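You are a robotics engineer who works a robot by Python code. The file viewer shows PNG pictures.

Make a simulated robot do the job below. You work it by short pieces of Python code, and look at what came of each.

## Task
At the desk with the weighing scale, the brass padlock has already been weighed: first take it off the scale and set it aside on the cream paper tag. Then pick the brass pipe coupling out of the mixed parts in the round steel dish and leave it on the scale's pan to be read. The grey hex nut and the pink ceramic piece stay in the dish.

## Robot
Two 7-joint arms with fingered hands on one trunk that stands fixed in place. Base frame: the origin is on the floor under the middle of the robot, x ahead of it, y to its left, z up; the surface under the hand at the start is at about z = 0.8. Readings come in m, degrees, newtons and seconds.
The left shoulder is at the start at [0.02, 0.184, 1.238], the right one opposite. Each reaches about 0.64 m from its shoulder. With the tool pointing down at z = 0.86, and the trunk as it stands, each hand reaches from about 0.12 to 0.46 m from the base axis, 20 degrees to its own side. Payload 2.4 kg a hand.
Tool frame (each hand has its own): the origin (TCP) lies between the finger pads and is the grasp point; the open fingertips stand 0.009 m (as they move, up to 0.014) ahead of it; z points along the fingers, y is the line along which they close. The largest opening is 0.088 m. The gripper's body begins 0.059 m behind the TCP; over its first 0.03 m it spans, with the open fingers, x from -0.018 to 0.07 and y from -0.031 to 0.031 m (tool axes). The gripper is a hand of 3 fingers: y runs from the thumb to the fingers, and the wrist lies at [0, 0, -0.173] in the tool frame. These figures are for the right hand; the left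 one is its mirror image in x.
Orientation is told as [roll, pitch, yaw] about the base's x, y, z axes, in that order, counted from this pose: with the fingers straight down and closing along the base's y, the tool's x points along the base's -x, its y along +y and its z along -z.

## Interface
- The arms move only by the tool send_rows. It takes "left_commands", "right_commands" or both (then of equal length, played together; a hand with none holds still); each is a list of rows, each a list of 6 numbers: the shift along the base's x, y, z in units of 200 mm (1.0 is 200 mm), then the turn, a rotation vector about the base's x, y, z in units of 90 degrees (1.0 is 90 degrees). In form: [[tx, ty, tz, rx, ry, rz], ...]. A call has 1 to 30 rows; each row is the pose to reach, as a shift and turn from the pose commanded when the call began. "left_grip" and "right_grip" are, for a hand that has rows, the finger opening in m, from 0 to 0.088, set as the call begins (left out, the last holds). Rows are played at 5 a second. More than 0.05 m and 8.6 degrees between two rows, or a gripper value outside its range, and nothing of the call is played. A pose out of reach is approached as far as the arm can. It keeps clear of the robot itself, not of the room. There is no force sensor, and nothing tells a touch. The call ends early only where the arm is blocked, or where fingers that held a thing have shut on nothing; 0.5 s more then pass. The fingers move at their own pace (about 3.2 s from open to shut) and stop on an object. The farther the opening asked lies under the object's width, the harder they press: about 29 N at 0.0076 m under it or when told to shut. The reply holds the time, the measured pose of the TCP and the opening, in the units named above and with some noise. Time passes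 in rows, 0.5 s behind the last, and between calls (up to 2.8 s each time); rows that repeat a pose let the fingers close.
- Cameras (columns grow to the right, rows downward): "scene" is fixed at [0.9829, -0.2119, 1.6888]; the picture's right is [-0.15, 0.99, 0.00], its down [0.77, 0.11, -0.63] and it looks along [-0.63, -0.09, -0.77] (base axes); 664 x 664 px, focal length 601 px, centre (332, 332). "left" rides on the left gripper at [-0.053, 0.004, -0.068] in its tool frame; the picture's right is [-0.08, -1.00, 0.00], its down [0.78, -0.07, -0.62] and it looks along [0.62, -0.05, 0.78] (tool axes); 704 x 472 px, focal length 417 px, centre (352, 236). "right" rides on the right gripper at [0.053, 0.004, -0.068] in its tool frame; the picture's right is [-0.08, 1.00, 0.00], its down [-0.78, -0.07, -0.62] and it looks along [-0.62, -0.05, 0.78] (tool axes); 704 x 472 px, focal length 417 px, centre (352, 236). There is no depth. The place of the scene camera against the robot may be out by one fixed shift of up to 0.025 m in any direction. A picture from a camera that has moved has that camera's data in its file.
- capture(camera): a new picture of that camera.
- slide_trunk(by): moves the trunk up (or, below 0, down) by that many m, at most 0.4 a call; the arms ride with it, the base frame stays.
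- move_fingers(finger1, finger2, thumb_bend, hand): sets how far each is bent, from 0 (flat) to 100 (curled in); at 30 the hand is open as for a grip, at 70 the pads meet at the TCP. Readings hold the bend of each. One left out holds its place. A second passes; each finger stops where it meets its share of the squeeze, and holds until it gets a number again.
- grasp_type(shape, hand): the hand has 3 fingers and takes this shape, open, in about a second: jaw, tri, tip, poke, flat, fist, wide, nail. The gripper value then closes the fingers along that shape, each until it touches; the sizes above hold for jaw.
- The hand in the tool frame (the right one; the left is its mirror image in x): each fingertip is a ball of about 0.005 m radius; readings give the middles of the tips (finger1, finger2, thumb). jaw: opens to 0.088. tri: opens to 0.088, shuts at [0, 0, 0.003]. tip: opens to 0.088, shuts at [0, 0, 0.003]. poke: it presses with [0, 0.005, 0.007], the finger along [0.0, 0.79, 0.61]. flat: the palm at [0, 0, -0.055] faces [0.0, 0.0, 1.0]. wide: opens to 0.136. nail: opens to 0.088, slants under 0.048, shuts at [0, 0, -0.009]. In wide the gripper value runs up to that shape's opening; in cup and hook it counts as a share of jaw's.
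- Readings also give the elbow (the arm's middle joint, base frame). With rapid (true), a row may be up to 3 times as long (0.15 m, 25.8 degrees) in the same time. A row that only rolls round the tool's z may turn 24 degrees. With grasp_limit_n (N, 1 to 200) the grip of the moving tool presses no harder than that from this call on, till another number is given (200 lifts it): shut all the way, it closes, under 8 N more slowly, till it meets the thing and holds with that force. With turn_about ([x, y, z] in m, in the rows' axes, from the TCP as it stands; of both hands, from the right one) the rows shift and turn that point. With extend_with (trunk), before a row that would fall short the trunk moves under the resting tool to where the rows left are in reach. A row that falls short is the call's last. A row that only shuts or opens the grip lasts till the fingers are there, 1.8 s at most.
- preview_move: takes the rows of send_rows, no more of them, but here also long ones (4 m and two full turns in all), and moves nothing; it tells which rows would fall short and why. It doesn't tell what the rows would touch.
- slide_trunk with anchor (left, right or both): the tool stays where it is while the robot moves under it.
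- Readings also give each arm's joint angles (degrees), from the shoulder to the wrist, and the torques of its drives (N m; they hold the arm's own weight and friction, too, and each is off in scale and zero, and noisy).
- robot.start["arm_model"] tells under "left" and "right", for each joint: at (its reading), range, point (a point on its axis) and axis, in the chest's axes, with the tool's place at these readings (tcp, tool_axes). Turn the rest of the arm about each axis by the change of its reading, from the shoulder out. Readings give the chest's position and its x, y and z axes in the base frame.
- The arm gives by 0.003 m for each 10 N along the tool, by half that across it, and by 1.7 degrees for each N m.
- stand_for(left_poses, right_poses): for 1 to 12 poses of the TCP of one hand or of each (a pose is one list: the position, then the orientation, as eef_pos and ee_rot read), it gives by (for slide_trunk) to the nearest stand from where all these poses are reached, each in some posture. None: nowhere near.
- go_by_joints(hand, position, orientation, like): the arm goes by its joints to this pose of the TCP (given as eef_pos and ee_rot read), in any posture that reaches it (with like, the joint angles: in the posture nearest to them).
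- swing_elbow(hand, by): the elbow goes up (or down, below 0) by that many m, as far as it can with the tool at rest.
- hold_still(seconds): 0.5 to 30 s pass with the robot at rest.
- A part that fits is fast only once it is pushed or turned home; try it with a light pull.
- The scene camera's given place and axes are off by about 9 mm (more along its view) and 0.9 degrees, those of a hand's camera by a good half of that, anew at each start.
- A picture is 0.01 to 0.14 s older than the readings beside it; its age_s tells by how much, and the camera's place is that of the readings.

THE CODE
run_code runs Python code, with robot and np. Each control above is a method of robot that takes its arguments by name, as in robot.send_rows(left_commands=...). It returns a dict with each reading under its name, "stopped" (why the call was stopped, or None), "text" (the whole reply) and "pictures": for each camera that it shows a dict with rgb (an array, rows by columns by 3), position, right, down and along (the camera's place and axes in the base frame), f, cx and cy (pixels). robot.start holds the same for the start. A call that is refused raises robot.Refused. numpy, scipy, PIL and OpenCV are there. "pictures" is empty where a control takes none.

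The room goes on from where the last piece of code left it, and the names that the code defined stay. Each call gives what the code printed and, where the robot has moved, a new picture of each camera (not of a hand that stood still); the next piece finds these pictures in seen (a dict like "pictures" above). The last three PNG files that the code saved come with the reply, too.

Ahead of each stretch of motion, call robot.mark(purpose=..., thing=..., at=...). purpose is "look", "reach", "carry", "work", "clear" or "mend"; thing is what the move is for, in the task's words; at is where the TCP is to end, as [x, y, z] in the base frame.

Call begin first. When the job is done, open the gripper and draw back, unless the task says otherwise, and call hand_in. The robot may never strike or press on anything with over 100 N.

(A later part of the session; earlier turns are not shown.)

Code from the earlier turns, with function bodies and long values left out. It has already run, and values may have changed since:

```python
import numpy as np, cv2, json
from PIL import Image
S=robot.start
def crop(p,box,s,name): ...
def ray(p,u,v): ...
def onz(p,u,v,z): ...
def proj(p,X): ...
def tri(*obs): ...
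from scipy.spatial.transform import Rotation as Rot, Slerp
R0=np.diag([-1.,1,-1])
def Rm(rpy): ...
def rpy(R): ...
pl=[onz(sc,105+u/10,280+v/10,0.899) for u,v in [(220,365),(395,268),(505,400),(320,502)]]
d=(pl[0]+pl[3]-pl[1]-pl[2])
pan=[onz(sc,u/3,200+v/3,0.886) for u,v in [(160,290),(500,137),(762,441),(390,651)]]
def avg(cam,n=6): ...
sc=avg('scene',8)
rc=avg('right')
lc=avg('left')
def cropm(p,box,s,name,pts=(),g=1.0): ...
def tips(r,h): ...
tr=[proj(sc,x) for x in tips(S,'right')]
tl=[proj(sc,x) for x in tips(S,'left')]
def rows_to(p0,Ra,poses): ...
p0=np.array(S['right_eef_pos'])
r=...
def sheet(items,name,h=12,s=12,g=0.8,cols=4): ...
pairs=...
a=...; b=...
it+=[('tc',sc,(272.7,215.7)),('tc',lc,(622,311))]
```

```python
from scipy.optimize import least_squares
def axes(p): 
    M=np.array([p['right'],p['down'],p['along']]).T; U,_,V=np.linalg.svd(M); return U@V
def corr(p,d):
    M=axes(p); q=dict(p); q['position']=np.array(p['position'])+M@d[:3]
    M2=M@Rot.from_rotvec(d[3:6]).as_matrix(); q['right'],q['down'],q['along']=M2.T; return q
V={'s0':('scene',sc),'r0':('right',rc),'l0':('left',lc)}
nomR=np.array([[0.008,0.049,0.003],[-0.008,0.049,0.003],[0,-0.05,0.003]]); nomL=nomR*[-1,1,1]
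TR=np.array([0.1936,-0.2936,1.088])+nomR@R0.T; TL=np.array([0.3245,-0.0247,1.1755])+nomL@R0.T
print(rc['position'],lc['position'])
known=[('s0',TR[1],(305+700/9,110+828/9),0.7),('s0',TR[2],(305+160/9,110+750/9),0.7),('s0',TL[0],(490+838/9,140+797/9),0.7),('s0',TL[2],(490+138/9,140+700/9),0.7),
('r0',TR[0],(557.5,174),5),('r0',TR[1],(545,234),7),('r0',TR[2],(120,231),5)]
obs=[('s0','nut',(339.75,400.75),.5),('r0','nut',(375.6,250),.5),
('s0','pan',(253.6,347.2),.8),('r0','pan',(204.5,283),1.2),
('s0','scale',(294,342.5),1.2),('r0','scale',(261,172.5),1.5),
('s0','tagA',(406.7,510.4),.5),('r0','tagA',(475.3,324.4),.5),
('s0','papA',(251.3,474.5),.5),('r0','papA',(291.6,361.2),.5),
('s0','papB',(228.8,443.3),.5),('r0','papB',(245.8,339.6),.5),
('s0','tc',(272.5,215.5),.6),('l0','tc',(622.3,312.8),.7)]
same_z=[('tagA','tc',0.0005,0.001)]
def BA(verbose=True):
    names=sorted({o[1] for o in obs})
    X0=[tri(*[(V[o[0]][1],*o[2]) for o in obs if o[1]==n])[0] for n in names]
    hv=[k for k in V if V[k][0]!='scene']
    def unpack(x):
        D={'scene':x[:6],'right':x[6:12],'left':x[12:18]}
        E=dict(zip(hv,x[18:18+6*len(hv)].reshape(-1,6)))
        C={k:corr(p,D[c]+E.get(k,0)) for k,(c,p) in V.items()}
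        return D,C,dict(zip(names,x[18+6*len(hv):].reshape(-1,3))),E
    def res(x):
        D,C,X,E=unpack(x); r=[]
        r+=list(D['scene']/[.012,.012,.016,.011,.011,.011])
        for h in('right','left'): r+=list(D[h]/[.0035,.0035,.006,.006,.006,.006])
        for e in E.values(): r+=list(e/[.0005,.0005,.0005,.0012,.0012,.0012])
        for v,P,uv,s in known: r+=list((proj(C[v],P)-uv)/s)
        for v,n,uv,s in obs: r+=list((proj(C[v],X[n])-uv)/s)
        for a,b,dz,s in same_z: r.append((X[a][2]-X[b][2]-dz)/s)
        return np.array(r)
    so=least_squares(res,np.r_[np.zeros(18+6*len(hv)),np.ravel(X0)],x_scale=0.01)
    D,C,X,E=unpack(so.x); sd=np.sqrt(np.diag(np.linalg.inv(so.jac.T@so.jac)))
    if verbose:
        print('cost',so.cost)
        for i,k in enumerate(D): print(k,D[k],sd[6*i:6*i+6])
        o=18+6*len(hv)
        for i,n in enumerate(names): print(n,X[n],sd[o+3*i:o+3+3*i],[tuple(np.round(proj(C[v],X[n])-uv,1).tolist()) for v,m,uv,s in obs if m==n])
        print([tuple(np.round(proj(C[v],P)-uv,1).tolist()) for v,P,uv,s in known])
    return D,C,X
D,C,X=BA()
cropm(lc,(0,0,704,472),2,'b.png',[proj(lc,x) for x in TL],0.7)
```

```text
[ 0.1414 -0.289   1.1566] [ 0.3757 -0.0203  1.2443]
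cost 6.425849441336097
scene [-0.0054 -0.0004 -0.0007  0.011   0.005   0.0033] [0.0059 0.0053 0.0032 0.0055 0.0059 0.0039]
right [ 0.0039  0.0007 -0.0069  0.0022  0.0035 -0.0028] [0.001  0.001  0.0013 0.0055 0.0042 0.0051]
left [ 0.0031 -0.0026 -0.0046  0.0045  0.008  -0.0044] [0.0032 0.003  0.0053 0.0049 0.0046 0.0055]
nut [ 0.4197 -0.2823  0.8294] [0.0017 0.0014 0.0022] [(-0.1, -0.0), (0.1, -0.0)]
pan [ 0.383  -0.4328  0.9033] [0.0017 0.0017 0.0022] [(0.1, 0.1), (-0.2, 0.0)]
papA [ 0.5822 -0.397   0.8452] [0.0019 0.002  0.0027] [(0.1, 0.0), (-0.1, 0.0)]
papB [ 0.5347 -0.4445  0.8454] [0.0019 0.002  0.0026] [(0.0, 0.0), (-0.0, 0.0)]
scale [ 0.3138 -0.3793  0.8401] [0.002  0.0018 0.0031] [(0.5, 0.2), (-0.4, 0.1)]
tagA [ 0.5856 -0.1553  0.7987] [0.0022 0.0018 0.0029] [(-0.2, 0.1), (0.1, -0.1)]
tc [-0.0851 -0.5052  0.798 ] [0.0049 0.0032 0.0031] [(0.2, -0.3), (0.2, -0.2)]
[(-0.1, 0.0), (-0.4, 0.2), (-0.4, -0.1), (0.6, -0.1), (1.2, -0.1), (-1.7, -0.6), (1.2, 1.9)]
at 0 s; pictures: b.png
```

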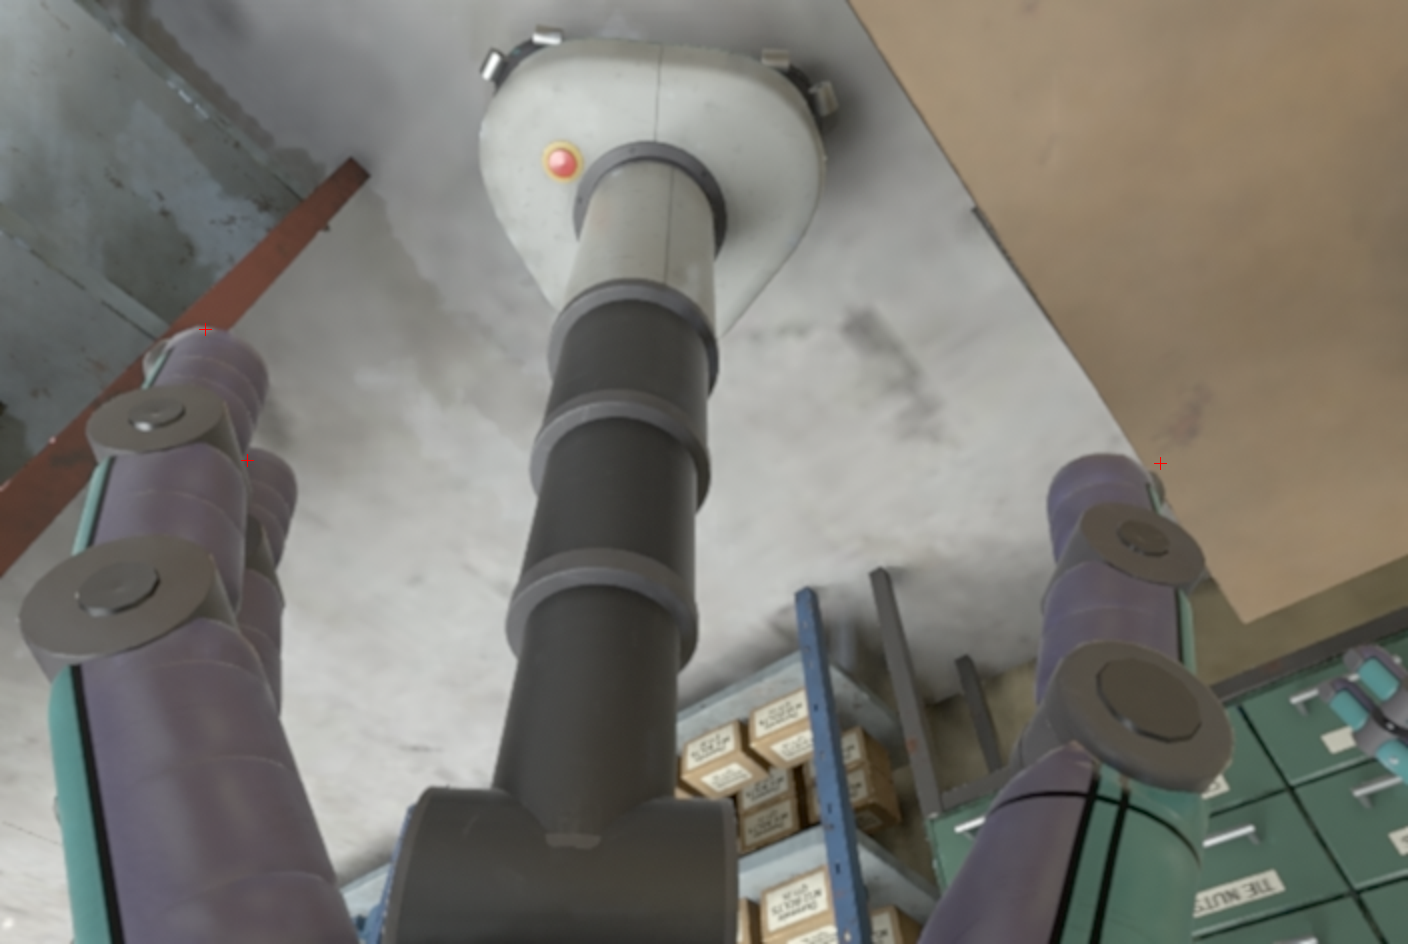

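```python
known+=[('l0',TL[0],(107,191),5),('l0',TL[1],(121,250),7),('l0',TL[2],(550.5,251),5)]
D,C,X=BA()
s=C['s0'];r=C['r0']
zp=X['pan'][2]+0.001; zt=X['tagA'][2]
pl=np.array([onz(s,115+u/14,290+v/14,zp+0.014) for u,v in [(168,368),(415,232),(568,420),(308,560)]])
print('padlock',pl,pl.mean(0),[round(np.linalg.norm(pl[i]-pl[i-1]),4) for i in range(4)])
d=(pl[0]+pl[3]-pl[1]-pl[2]);print('az',np.degrees(np.arctan2(d[1],d[0])))
d=(pl[2]+pl[3]-pl[1]-pl[0]);print('az2',np.degrees(np.arctan2(d[1],d[0])))
print('shackle tip',onz(s,115+695/14,290+250/14,zp+0.007))
cropm(sc,(115,290,180,350),14,'c.png',[proj(s,x) for x in list(pl)+list(pl-[0,0,0.014])],0.7)
pan=np.array([onz(s,u/3,200+v/3,zp) for u,v in [(160,290),(500,137),(762,441),(390,651)]]);print('pan',pan,pan.mean(0))
tag=np.array([onz(s,390+u/6,460+v/6,zt) for u,v in [(100,302),(327,104),(711,474),(483,699)]]);print('tag',tag,tag.mean(0),[round(np.linalg.norm(tag[i]-tag[i-1]),4) for i in range(4)])
sh=np.array([0.019,-0.1844])
for k,p in [('padlock',pl.mean(0)),('tag',tag.mean(0)),('pan',pan.mean(0))]:
    d=p[:2]-sh;print(k,np.linalg.norm(d),np.degrees(np.arctan2(d[1],d[0])))
# dish rim
rimS=[(280+u/8,365+v/8) for u,v in [(128,480),(180,270),(310,152),(480,120),(640,155),(790,275),(843,420),(795,600),(680,688),(480,735),(260,665)]]
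rimR=[(300+u/6,205+v/6) for u,v in [(86,440),(150,290),(340,168),(600,142),(800,225),(885,305),(912,430),(850,570),(700,690),(450,738),(250,700),(125,590)]]
def rr(x): return [np.linalg.norm(onz(c,*q,x[2])[:2]-x[:2])-x[3] for c,qs in((s,rimS),(r,rimR)) for q in qs]
o=least_squares(rr,[0.46,-0.27,0.83,0.07]);print('rim',o.x,o.fun)
AM=S['arm_model']['right']
def fk(q,am=AM):
    T=np.eye(4);pts=[]
    for a,p,q0,qi in zip(am['axis'],am['point'],am['at'],q):
        a=np.array(a)/np.linalg.norm(a);p=np.array(p);pts.append(T[:3,:3]@p+T[:3,3])
        M=np.eye(4);M[:3,:3]=Rot.from_rotvec(a*np.radians(qi-q0)).as_matrix();M[:3,3]=p-M[:3,:3]@p;T=T@M
    return T[:3,:3]@am['tcp']+T[:3,3],T[:3,:3]@np.array(am['tool_axes']).T,np.array(pts)
for e in (2,13,20,25,30,35,40,50):
    q=list(AM['at']);q[3]=e;_,_,pts=fk(q);print(e,np.linalg.norm(pts[5]-pts[1]))
```

```text
cost 6.782084346617016
scene [-0.0053 -0.0008 -0.0008  0.0104  0.0049  0.0034] [0.0056 0.0051 0.0032 0.0052 0.0056 0.0039]
right [ 0.0039  0.0007 -0.0069  0.0021  0.0034 -0.0028] [0.001  0.001  0.0013 0.0054 0.0041 0.0051]
left [ 0.0024 -0.004  -0.0065  0.0042  0.0078 -0.0033] [0.001  0.001  0.0014 0.0045 0.004  0.005 ]
nut [ 0.4198 -0.2823  0.8294] [0.0016 0.0014 0.0021] [(-0.1, -0.0), (0.1, -0.0)]
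pan [ 0.383  -0.4329  0.9033] [0.0017 0.0017 0.0021] [(0.1, 0.1), (-0.2, 0.0)]
papA [ 0.5823 -0.397   0.8452] [0.0019 0.002  0.0027] [(0.1, 0.0), (-0.1, 0.0)]
papB [ 0.5348 -0.4445  0.8454] [0.0018 0.002  0.0026] [(0.0, 0.0), (-0.0, 0.0)]
scale [ 0.3139 -0.3793  0.8401] [0.0019 0.0018 0.003 ] [(0.5, 0.2), (-0.4, 0.1)]
tagA [ 0.5857 -0.1553  0.7987] [0.0022 0.0018 0.0028] [(-0.2, 0.1), (0.1, -0.1)]
tc [-0.0846 -0.5051  0.798 ] [0.0045 0.0031 0.003 ] [(0.2, -0.2), (0.2, -0.1)]
[(-0.1, 0.0), (-0.3, 0.2), (-0.4, -0.1), (0.6, -0.1), (1.2, -0.2), (-1.7, -0.7), (1.2, 1.9), (-1.6, -0.9), (3.1, -1.1), (-0.1, 0.7)]
padlock [[ 0.3589 -0.6585  0.9183]
 [ 0.333  -0.6362  0.9183]
 [ 0.3601 -0.6074  0.9183]
 [ 0.386  -0.6309  0.9183]] [ 0.3595 -0.6332  0.9183] [np.float64(0.0386), np.float64(0.0341), np.float64(0.0396), np.float64(0.035)]
az -41.54580457941994
az2 46.16260705210346
shackle tip [ 0.3251 -0.6044  0.9113]
pan [[ 0.3213 -0.8137  0.9043]
 [ 0.1618 -0.6555  0.9043]
 [ 0.3832 -0.4323  0.9043]
 [ 0.5431 -0.589   0.9043]] [ 0.3524 -0.6226  0.9043]
tag [[ 0.5854 -0.1551  0.7987]
 [ 0.5213 -0.0982  0.7987]
 [ 0.6089 -0.0009  0.7987]
 [ 0.6723 -0.0578  0.7987]] [ 0.597  -0.078   0.7987] [np.float64(0.1305), np.float64(0.0857), np.float64(0.1309), np.float64(0.0852)]
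padlock 0.5633798147815249 -52.81515096182204
tag 0.5876938324832772 10.428887997695984
pan 0.5506166498227753 -52.74108057603192
rim [ 0.4581 -0.2768  0.8404  0.0743] [-0.0006 -0.0021  0.0005 -0.0002 -0.0005 -0.0002  0.0006  0.0021  0.
 -0.0007 -0.0013 -0.0003 -0.0001  0.0002  0.0009 -0.0002  0.001  -0.0004
 -0.0024 -0.0009  0.0003  0.0033  0.0011]
2 0.4606918648687193
13 0.4628356401034121
20 0.46198409991577605
25 0.4603219446171401
30 0.45778494175372186
35 0.4543779441141018
40 0.4501074694474057
50 0.4390104117826624
at 0 s; pictures: c.png
```

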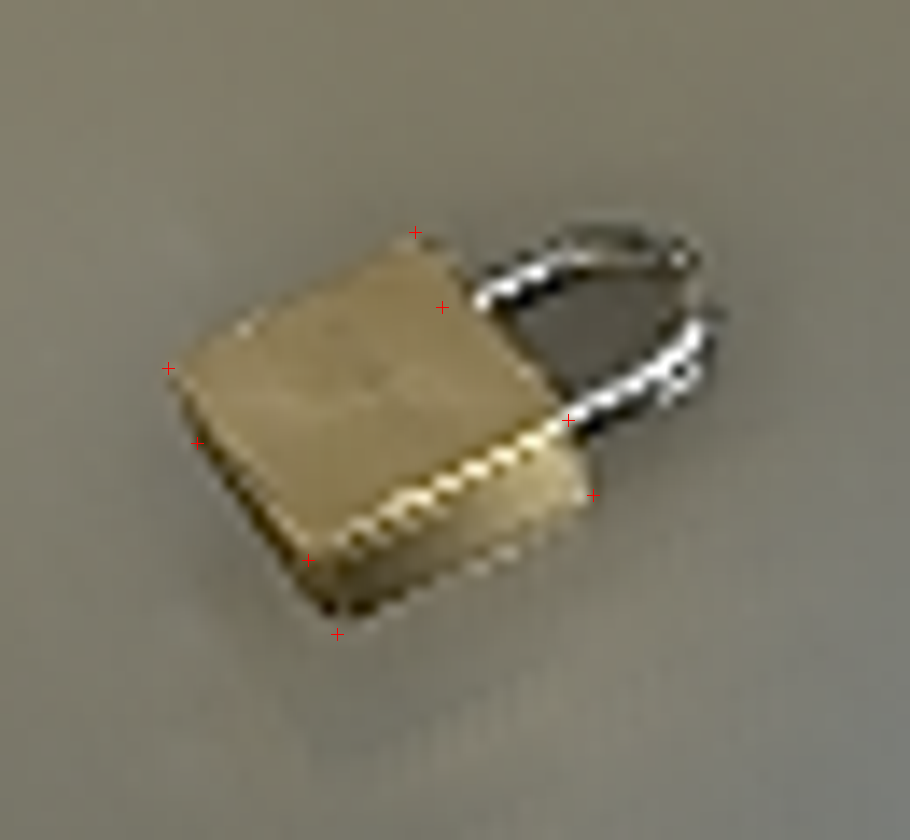

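```python
def ori(az,lean,tilt=0):
    # camera on the upper side; tilt>0 lowers the thumb
    return Rot.from_euler('z',az+180,degrees=True).as_matrix()@Rot.from_euler('x',tilt,degrees=True).as_matrix()@Rot.from_euler('y',lean,degrees=True).as_matrix()@R0
Rg=ori(-43,40,4);print(Rg,rpy(Rg))
up=np.array([0,0,0.25])
hover=np.array([0.318,-0.594,0.965]); grasp=np.array([0.355,-0.629,0.920]); tagp=np.array([0.578,-0.087,0.815])
for sgn,azs in (('cw',np.linspace(180,-43,9)),('ccw',np.linspace(-180,-43,9))):
    poses=[(p0+(hover+up-p0)*t,ori(a,40*t,4*t)) for t,a in zip(np.linspace(0,1,9),azs)][1:]
    poses+=[(grasp+up,Rg),(hover+up,Rg),(np.array([0.45,-0.45,0.96])+up,ori(-25,40,4)),(np.array([0.54,-0.27,0.93])+up,ori(-5,40,4)),(tagp+up+[0,0,0.05],ori(15,40,4)),(tagp+up,ori(15,40,4)),
      (np.array([0.48,-0.26,0.88])+up,ori(50,20)),(np.array([0.48,-0.26,0.82])+up,ori(50,20)),(np.array([0.40,-0.42,0.96])+up,ori(0,20)),(np.array([0.32,-0.58,0.925])+up,ori(-50,20))]
    print(sgn,robot.preview_move(right_commands=rows_to(p0,R0,poses))['text'])
```

```text
[[ 0.5908 -0.6803  0.4337]
 [-0.4896 -0.7296 -0.4775]
 [ 0.6412  0.0698 -0.7642]] [  5.2157  39.883  140.3499]
cw right hand would fall short: row 7, 8, 9, 10, 11, 12, 13, 14, 15, 16, 17, 18 (row 7: the arm is stretched; short by 0.036 m and 264.0 degrees; another posture of the arm reaches the last pose; with extend_with the robot looks for a place from which the rows are in reach)
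right fingertips at the last pose, as now bent (base frame): [[0.289, -0.617, 1.174], [0.279, -0.606, 1.169], [0.36, -0.548, 1.173]]
ccw right hand would fall short: row 6, 7, 8, 9, 10, 11, 12, 13, 14, 15, 16, 17, 18 (row 6: joint 1, 7 at its end (1 is at the shoulder); short by 0.043 m and 18.0 degrees; another posture of the arm reaches the last pose; with extend_with the robot looks for a place from which the rows are in reach)
right fingertips at the last pose, as now bent (base frame): [[0.289, -0.617, 1.174], [0.279, -0.606, 1.169], [0.36, -0.548, 1.173]]
at 0 s; pictures: scene
```

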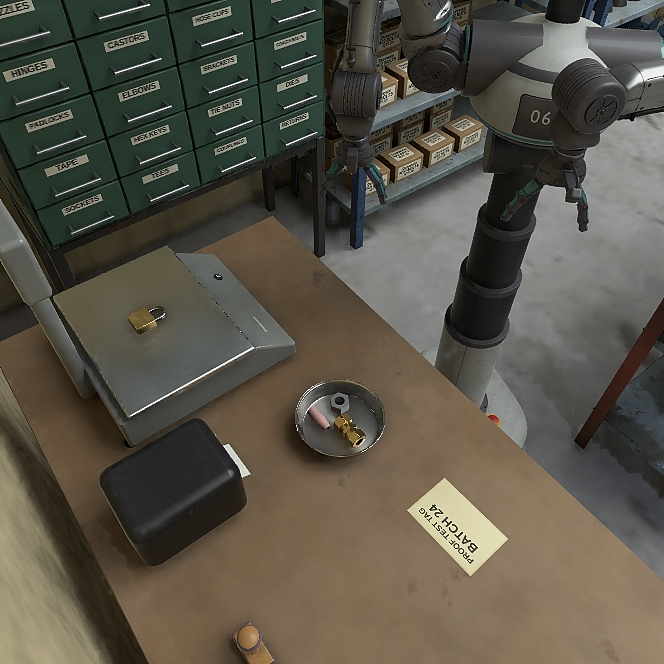

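```python
def rows_to(p0,Ra,poses):
    out=[];prev=np.zeros(3)
    for p,R in poses:
        v=Rot.from_matrix(R@Ra.T).as_rotvec(degrees=True);n=np.linalg.norm(v)
        if n>1e-6: v=min([v,v*(n-360)/n],key=lambda w:np.linalg.norm(w-prev))
        prev=v;out.append([float(x) for x in list((np.array(p)-p0)/0.2)+list(v/90)])
    return out
def swing_twist(Ra,Rb,t,extra=0):
    za,zb=Ra[:,2],Rb[:,2];ax=np.cross(za,zb);sv=ax/np.linalg.norm(ax)*np.arccos(za@zb)
    tw=Rot.from_matrix((Rot.from_rotvec(sv).as_matrix()@Ra).T@Rb).as_rotvec()[2]+np.radians(extra)
    return Rot.from_rotvec(sv*t).as_matrix()@Ra@Rot.from_rotvec([0,0,tw*t]).as_matrix()
first=[(p0+(hover+up-p0)*t,swing_twist(R0,Rg,t,360)) for t in np.linspace(0,1,9)[1:]]
rest=[(grasp+up,Rg),(hover+up,Rg),(np.array([0.45,-0.45,0.96])+up,ori(-25,40,4)),(np.array([0.54,-0.27,0.93])+up,ori(-5,40,4)),(tagp+up+[0,0,0.05],ori(15,40,4)),(tagp+up,ori(15,40,4)),
      (np.array([0.48,-0.26,0.88])+up,ori(50,20)),(np.array([0.48,-0.26,0.82])+up,ori(50,20)),(np.array([0.40,-0.42,0.96])+up,ori(0,20)),(np.array([0.32,-0.58,0.925])+up,ori(-50,20))]
def dense(ps,k=2):
    out=[]
    for (pa,Ra),(pb,Rb) in zip(ps[:-1],ps[1:]):
        sl=Slerp([0,1],Rot.from_matrix([Ra,Rb]))
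        out+=[(pa+(pb-pa)*t,sl(t).as_matrix()) for t in np.linspace(0,1,k+1)[1:]]
    return out
poses=first+dense([first[-1]]+rest)
print(len(poses),robot.preview_move(right_commands=rows_to(p0,R0,poses))['text'])
```

```text
28 every row is in reach
right fingertips at the last pose, as now bent (base frame): [[0.289, -0.617, 1.174], [0.279, -0.606, 1.169], [0.36, -0.548, 1.173]]
at 0 s; pictures: scene
```

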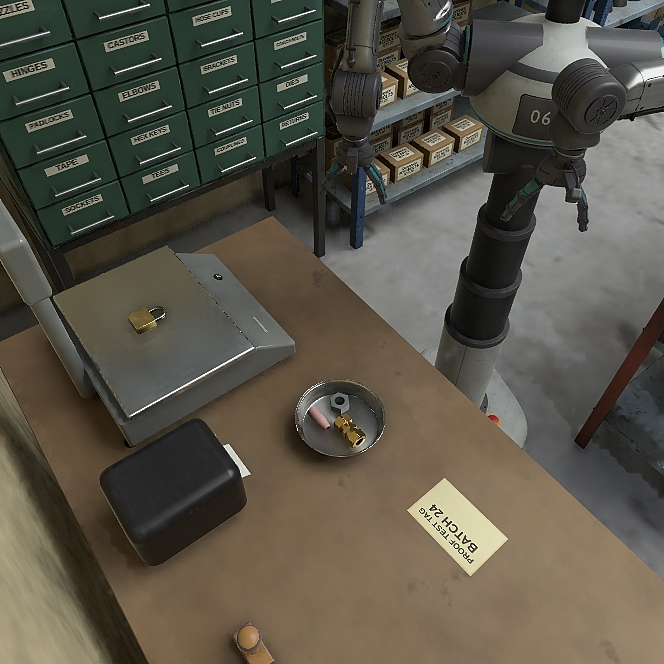

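```python
base=first+[rest[1],rest[2],rest[3],rest[4],rest[5]]
ext=[]
for a in range(2,30,2):
    Rz=Rot.from_euler('z',a,degrees=True).as_matrix();c=np.r_[sh,0]
    ext.append((c+Rz@(tagp+up-c),Rz@ori(15,40,4)))
print(len(base),robot.preview_move(right_commands=rows_to(p0,R0,base+ext))['text'])
for z in (1.0,1.05,1.1,1.15): print(z,onz(s,51,292,z),onz(s,40,301,z))
print('pole',onz(s,86,390,0.83))
print('printer',[onz(s,*q,0.93) for q in [(200,420),(240,472),(143,540),(100,478)]])
print('edge',onz(s,664,578,zt))
```

```text
13 right hand would fall short: row 15, 19, 20, 21, 22, 23, 24, 25, 26, 27 (row 15: the arm would meet the other arm; short by 0.017 m and 2.0 degrees; no clear posture reaches the last pose from here; it does with the tool turned by [20.0, -22.0, 2.0] degrees about the base axes; with extend_with the robot looks for a place from which the rows are in reach)
right fingertips at the last pose, as now bent (base frame): [[0.507, 0.135, 1.071], [0.499, 0.126, 1.061], [0.435, 0.203, 1.06]]
1.0 [ 0.3929 -0.7491  1.    ] [ 0.4137 -0.7576  1.    ]
1.05 [ 0.4357 -0.7106  1.05  ] [ 0.455  -0.7185  1.05  ]
1.1 [ 0.4785 -0.672   1.1   ] [ 0.4963 -0.6793  1.1   ]
1.15 [ 0.5213 -0.6335  1.15  ] [ 0.5376 -0.6401  1.15  ]
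pole [ 0.4601 -0.7185  0.83  ]
printer [array([ 0.548 , -0.4733,  0.93  ]), array([ 0.6211, -0.3954,  0.93  ]), array([ 0.7311, -0.4956,  0.93  ]), array([ 0.6569, -0.583 ,  0.93  ])]
edge [0.6352 0.2185 0.7987]
at 0 s; pictures: scene
```

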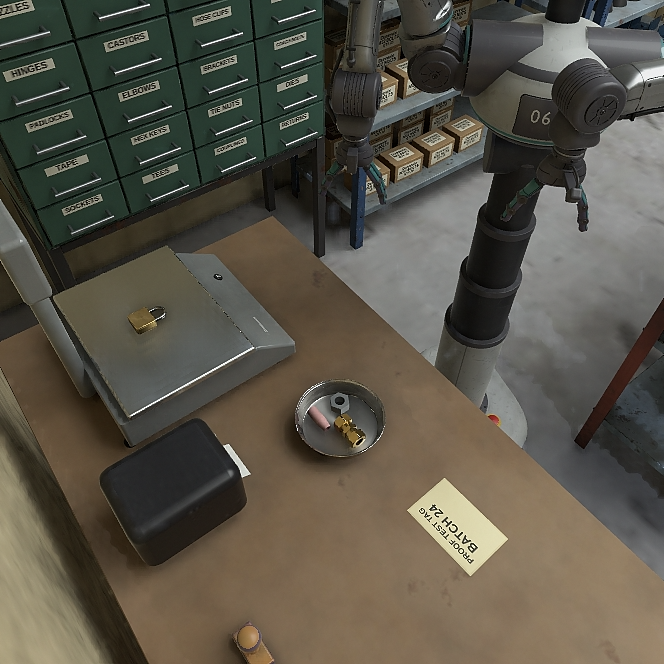

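```python
def ease(n,k=3):
    w=np.minimum(1,np.minimum(np.arange(1,n+1),np.arange(n,0,-1))/(k+0.0));return np.cumsum(w)/w.sum()
hover=grasp-0.06*Rg[:,2]; tgt=hover+[0,0,0.14]
p0=np.array([0.1936,-0.2936,1.088])
ts=ease(30,3)
poses=[(p0+(tgt-p0)*t,swing_twist(R0,Rg,t,360)) for t in ts]
rows=rows_to(p0,R0,poses); lrows=[[float(-0.02*t/0.2),float(0.08*t/0.2),0,0,0,0] for t in ts]
print(np.linalg.norm(np.diff(np.array(rows)[:,3:],axis=0),axis=1).max()*90)
pv=robot.preview_move(right_commands=rows,left_commands=lrows)['text'];print(pv)
if 'every row is in reach' in pv:
    robot.mark(purpose='reach',thing='brass padlock',at=[float(x) for x in grasp])
    r1=robot.send_rows(right_commands=rows,left_commands=lrows,right_grip=0.06);print(r1['text'])
    cmd=[tgt.copy(),Rg.copy()];print(tgt,rpy(Rg))
```

```text
9.592042347716978
every row is in reach
left fingertips at the last pose, as now bent (base frame): [[0.313, 0.105, 1.173], [0.297, 0.105, 1.173], [0.305, 0.006, 1.173]]
right fingertips at the last pose, as now bent (base frame): [[0.303, -0.642, 1.112], [0.293, -0.634, 1.101], [0.365, -0.565, 1.1]]
time_s: 6.5
left_eef_pos: [0.3059, 0.0555, 1.1762]
left_ee_rot: [0.0, -0.1, 0.1]
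left_grip_width: 0.0881
left_shape: jaw
left_bend: [30.0, 30.0, 30.0]
left_fingertips: [[-0.0082, 0.0492, 0.0027], [0.008, 0.0487, 0.0037], [-0.0006, -0.0504, 0.0028]]
left_joint angles: [123.9, 24.1, 74.2, 101.6, 120.0, 83.7, -18.4]
left_joint torques: [6.71, 0.51, 3.05, -0.05, -0.13, 0.12, 0.08]
left_elbow: [0.2154, 0.2585, 1.359]
right_eef_pos: [0.3297, -0.6001, 1.1053]
right_ee_rot: [5.2, 39.8, 140.2]
right_grip_width: 0.0601
right_shape: jaw
right_bend: [43.0, 43.0, 43.0]
right_fingertips: [[0.0084, 0.0349, 0.0035], [-0.0078, 0.0349, 0.0041], [-0.0002, -0.0365, 0.0025]]
right_joint angles: [128.5, 34.9, -48.9, 69.1, 62.0, -22.7, 32.6]
right_joint torques: [4.74, -3.86, -0.97, -1.66, -0.07, 0.08, 0.03]
right_elbow: [0.1743, -0.3384, 1.3373]
left joints allow a turn about the tool's z of: [160.0, -220.0]
right joints allow a turn about the tool's z of: [140.0, -290.0]
trunk travel left (down, up): [-0.451, 0.379]
chest position: [-0.0008, -0.0003, 1.2378]
chest axes: [[1.0, 0.0, -0.0002], [0.0, 1.0, 0.0002], [0.0002, -0.0002, 1.0]]
[ 0.329  -0.6004  1.1059] [  5.2157  39.883  140.3499]
at 6 s; pictures: scene, right, left
```

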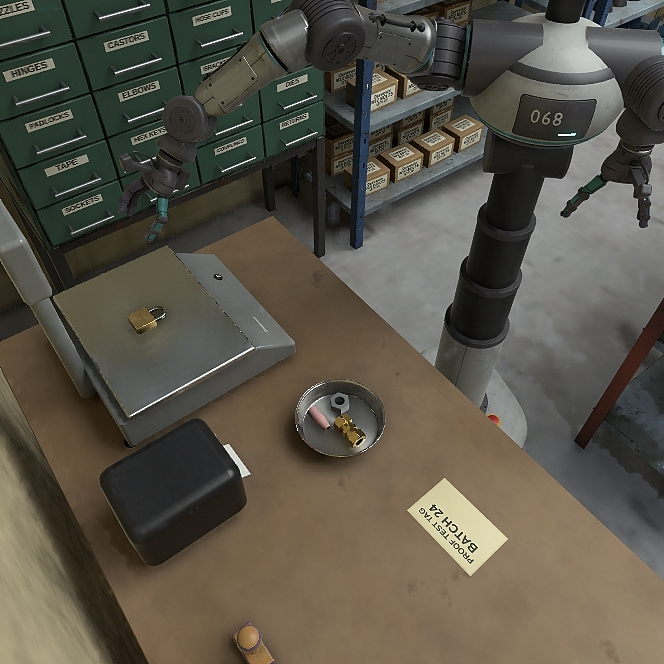

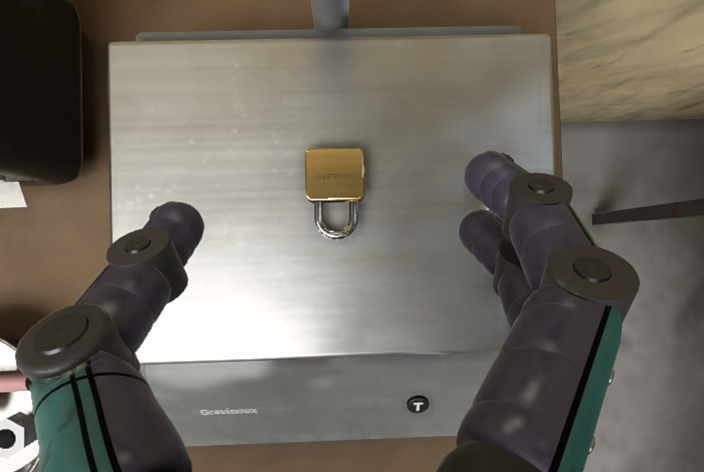

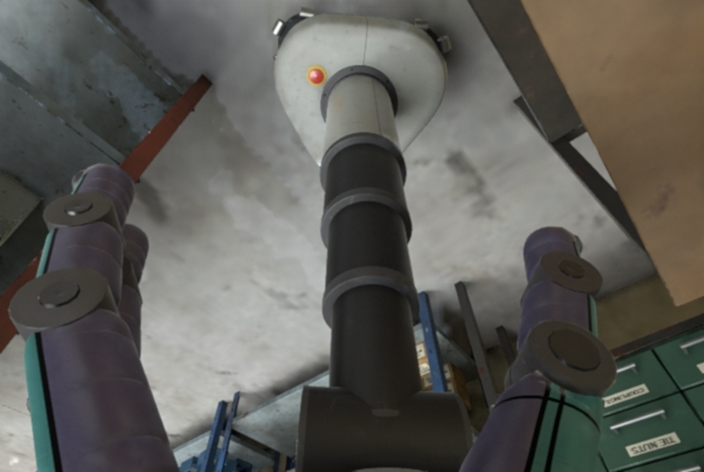

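```python
ra=avg('right');sa=avg('scene');V['r1']=('right',ra)
c1=corr(ra,D['right'])
cropm(ra,(280,130,390,250),8,'b.png',[proj(c1,x) for x in pl])
T1=tips(r1,'right')
cropm(sa,(105,140,215,255),8,'c.png',[proj(s,x) for x in T1],0.6)
it=[('T',sc,(218,276.7)),('T',ra,(418,405)),('papB',ra,(27,207)),('nut',ra,(5,438)),
('p0',sc,(53.3,296.7)),('p0',ra,(549,35)),('p3',sc,(130,417)),('p3',ra,(109,42)),
('G',rc,(197,190)),('x',rc,(151,163)),('G',ra,(204,412)),('x',ra,(254,411))]
sheet(it,'a.png')
print(proj(c1,X['papB']),proj(c1,X['nut']),[proj(c1,x) for x in pan],[proj(c1,x) for x in T1])
```

```text
[ 33.8167 212.4143] [ 10.1286 442.8517] [array([550.242 ,  36.4609]), array([566.1214, 349.2616]), array([116.6565, 367.7657]), array([108.7844,  48.7449])] [array([488.4244, 180.7388]), array([479.5565, 238.1542]), array([173.9876, 237.0287])]
at 6 s; pictures: b.png, c.png, a.png
```

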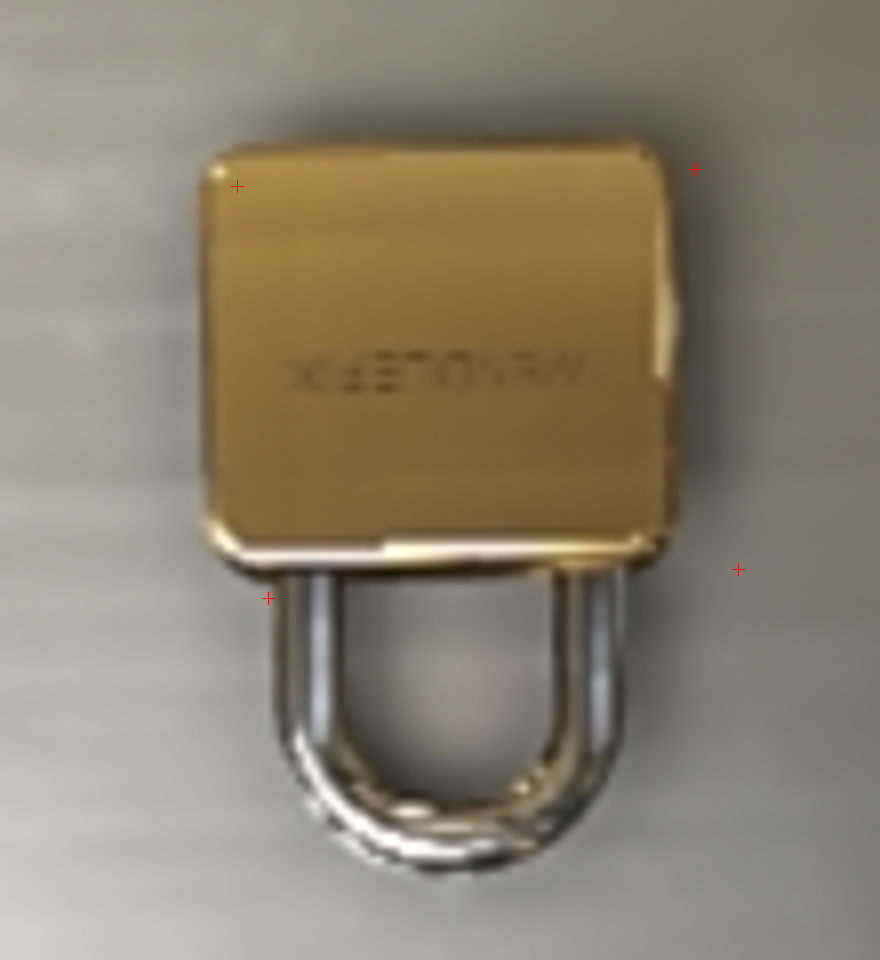

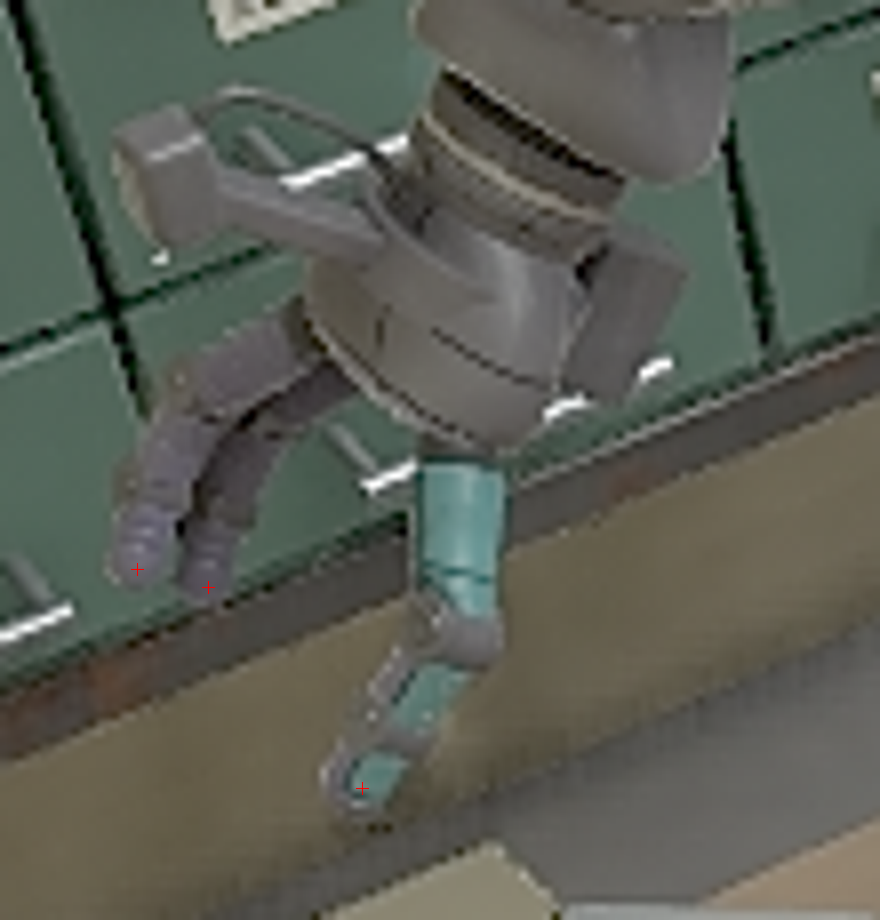

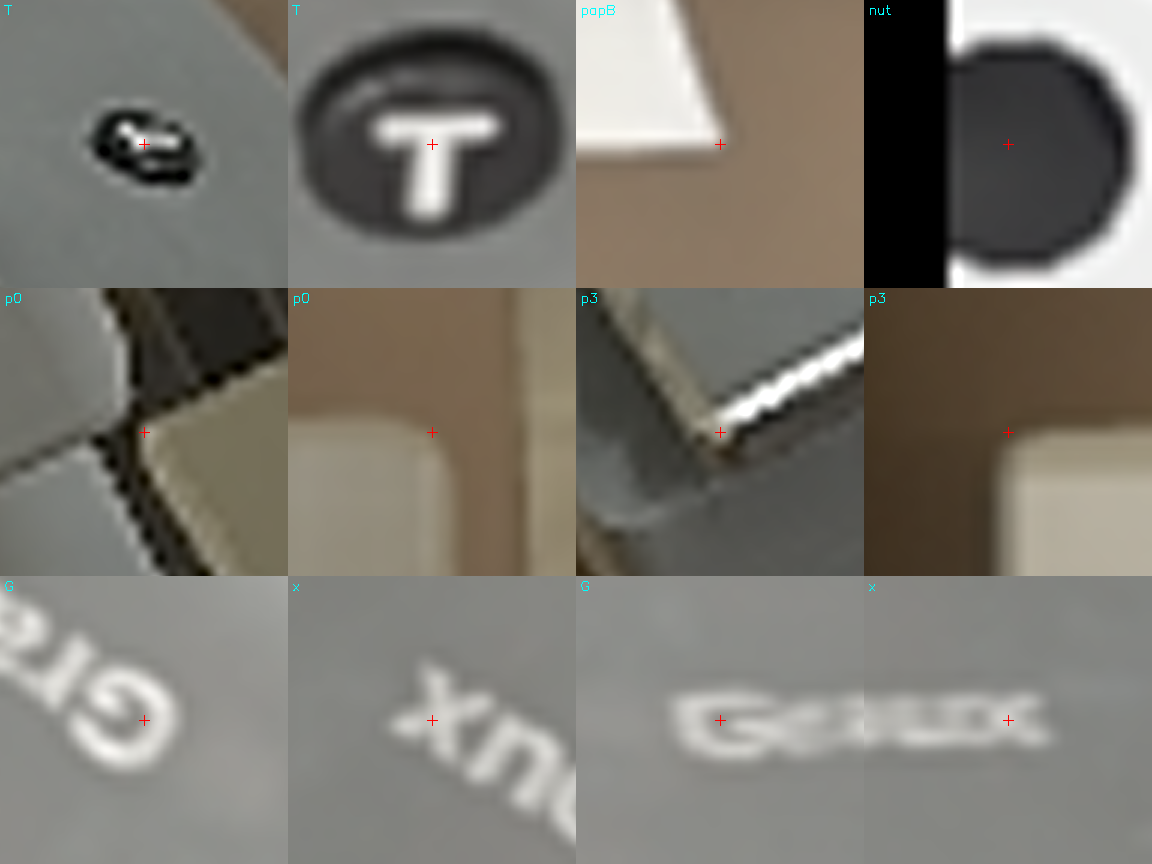

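```python
obs+=[('s0','T',(218.2,276.0),.6),('r1','T',(417.9,405.8),.8),('r1','papB',(27.6,207.4),.5),('r1','nut',(5.9,438.8),.5),
('r0','G',(195.0,189.7),.5),('r1','G',(204.4,412.2),.5),('r0','x',(151.3,162.4),.5),('r1','x',(254.4,412),.5),
('s0','p3',(129.6,416.8),.8),('r1','p3',(110,43),1.2),('s0','p0',(53.6,296.8),.8),('r1','p0',(549,35.3),1.2),
('s0','pl',(141.05,318.2),.6),('r1','pl',(335,174.6),.8)]
same_z+=[('p0','p3',0,.0007),('pan','p3',0,.0007)]
n1=np.array([[0.008,0.035,0.0035],[-0.008,0.035,0.0035],[0,-0.036,0.0035]]);T1=np.array([0.3293,-0.6002,1.1056])+n1@Rm([5.2,39.8,140.3]).T
known+=[('s0',T1[0],(105+139/8,140+560/8),.7),('s0',T1[1],(105+206/8,140+577/8),.7),('s0',T1[2],(105+354/8,140+782/8),.8),
('r1',T1[0],(491,178),5),('r1',T1[1],(482,233),5),('r1',T1[2],(177,228),5)]
D,C,X=BA()
if abs(X['pl'][2]-0.918)<0.008:
    r2=robot.slide_trunk(by=-0.14);print(r2['text'])
```

```text
cost 10.7418368515013
scene [-0.0068 -0.0008 -0.0007  0.01    0.0067  0.0024] [0.0043 0.0033 0.0015 0.0037 0.0043 0.0015]
right [ 0.0038  0.001  -0.0068 -0.0029  0.005  -0.006 ] [0.0007 0.0007 0.0009 0.0025 0.0018 0.0031]
left [ 0.0023 -0.0039 -0.0065  0.005   0.0089 -0.0041] [0.001  0.001  0.0014 0.0044 0.0034 0.0049]
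G [ 0.3144 -0.4302  0.8654] [0.0006 0.0006 0.0011] [(0.1, 0.1), (0.1, 0.0)]
T [ 0.1962 -0.5487  0.8691] [0.0014 0.001  0.0026] [(-0.2, 0.2), (0.0, 0.2)]
nut [ 0.4213 -0.2818  0.8311] [0.0008 0.0006 0.0013] [(-0.2, -0.0), (0.2, 0.0), (0.0, 0.0)]
p0 [ 0.3216 -0.8123  0.9038] [0.0012 0.0015 0.0013] [(0.0, -0.3), (-0.1, -0.1)]
p3 [ 0.543  -0.5901  0.9039] [0.001  0.001  0.0012] [(-0.6, -0.2), (-0.4, 0.4)]
pan [ 0.3848 -0.4324  0.9041] [0.0012 0.001  0.0012] [(-0.1, 0.3), (0.1, -0.5)]
papA [ 0.5839 -0.3959  0.8478] [0.0009 0.0008 0.0013] [(0.1, 0.0), (-0.1, 0.0)]
papB [ 0.5367 -0.4434  0.848 ] [0.0007 0.0007 0.0011] [(-0.1, 0.1), (0.1, 0.2), (0.1, 0.1)]
pl [ 0.3618 -0.6306  0.92  ] [0.0007 0.0008 0.0017] [(0.4, -0.0), (0.1, -0.3)]
scale [ 0.3155 -0.3789  0.8416] [0.0015 0.0013 0.0025] [(0.2, 0.1), (-0.2, 0.0)]
tagA [ 0.5868 -0.1546  0.8009] [0.0013 0.0009 0.0016] [(0.0, 0.1), (-0.0, -0.1)]
tc [-0.0811 -0.5033  0.8002] [0.0034 0.0025 0.0019] [(0.3, -0.3), (0.2, -0.2)]
x [ 0.2862 -0.457   0.8659] [0.0005 0.0007 0.0011] [(-0.1, -0.2), (-0.2, -0.1)]
[(-0.1, -0.2), (-0.4, -0.1), (-0.4, -0.1), (0.7, -0.2), (1.4, -1.8), (-1.9, -2.3), (0.8, -1.1), (-1.6, -0.9), (3.0, -1.1), (-0.4, 1.0), (-0.2, 0.3), (0.3, 0.1), (0.4, 0.2), (0.2, 0.2), (0.5, 3.7), (0.8, 1.3)]
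time_s: 8.7
left_eef_pos: [0.3045, 0.056, 1.0364]
left_ee_rot: [0.0, -0.1, 0.1]
left_grip_width: 0.0881
left_shape: jaw
left_bend: [30.0, 30.0, 30.0]
left_fingertips: [[-0.0082, 0.0492, 0.0027], [0.008, 0.0487, 0.0037], [-0.0006, -0.0504, 0.0028]]
left_joint angles: [124.0, 24.1, 74.5, 101.5, 120.1, 84.0, -18.3]
left_joint torques: [6.82, 0.2, 2.94, 0.06, -0.17, 0.11, 0.09]
left_elbow: [0.2104, 0.2585, 1.2209]
right_eef_pos: [0.3301, -0.6002, 0.9651]
right_ee_rot: [5.4, 39.6, 140.5]
right_grip_width: 0.0601
right_shape: jaw
right_bend: [43.0, 43.0, 43.0]
right_fingertips: [[0.0084, 0.0349, 0.0035], [-0.0078, 0.0349, 0.0041], [-0.0002, -0.0365, 0.0025]]
right_joint angles: [128.8, 34.9, -48.9, 69.4, 62.1, -22.7, 32.1]
right_joint torques: [4.49, -3.67, -0.88, -2.07, 0.0, 0.05, 0.03]
right_elbow: [0.173, -0.3376, 1.2006]
trunk travel left (down, up): [-0.311, 0.519]
chest position: [0.0004, -0.0, 1.0973]
chest axes: [[1.0, 0.0, -0.0002], [0.0, 1.0, 0.0002], [0.0002, -0.0002, 1.0]]
at 9 s; pictures: scene, right, left
```

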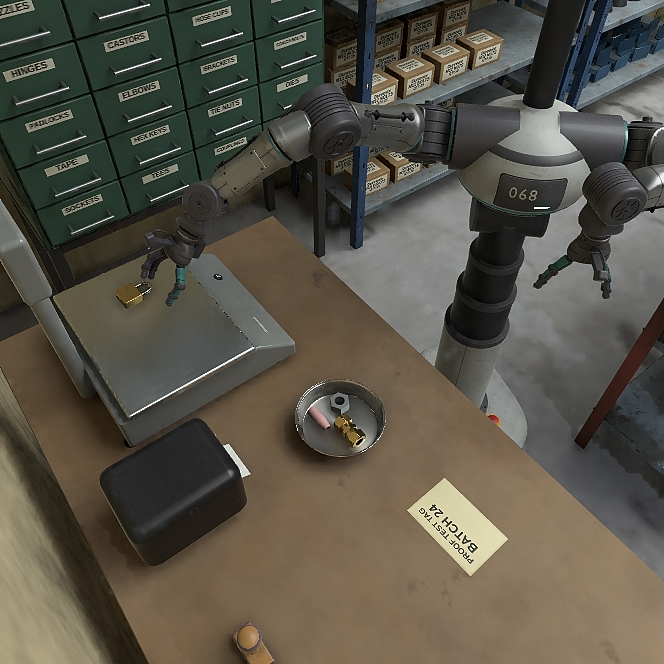

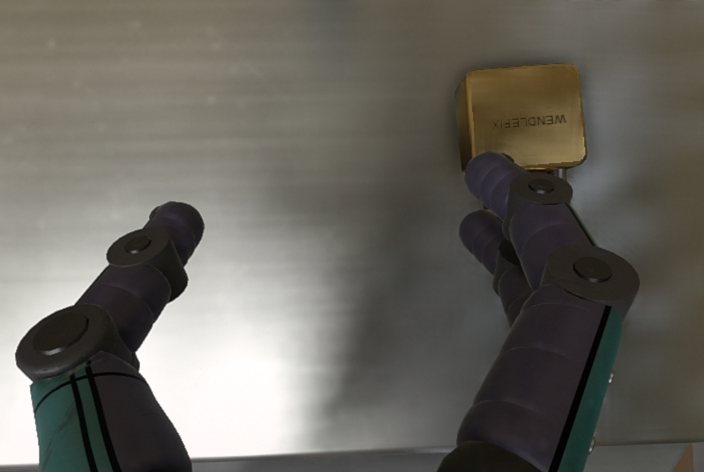

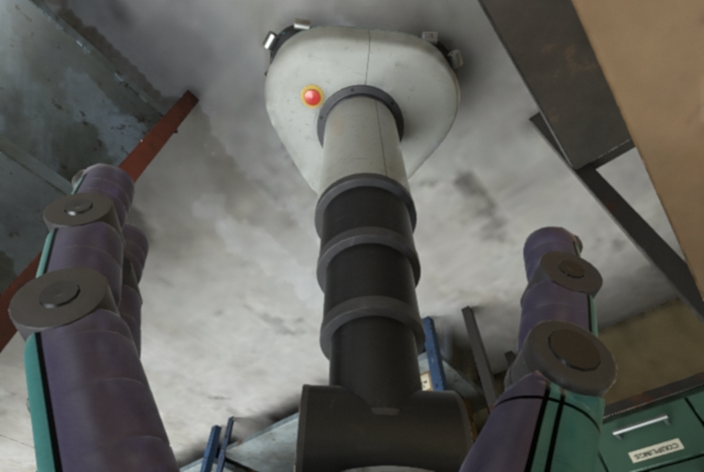

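```python
old=seen['right']['rgb'].astype(float)
rb=avg('right');sb=avg('scene');V['r2']=('right',rb)
print('shift',cv2.phaseCorrelate(old[50:150,440:600].mean(2),rb['rgb'][50:150,440:600].mean(2)))
cropm(rb,(435,45,605,215),6,'a.png',g=0.7)
cropm(sb,(100,265,165,325),14,'b.png',g=0.7)
Image.fromarray(np.abs(sb['rgb']-sa['rgb']).clip(0,85).astype(np.uint8)*3).save('c.png')
```

```text
shift ((0.019785621442977686, -0.006395067217191297), 0.969877113672132)
at 9 s; pictures: a.png, b.png, c.png
```

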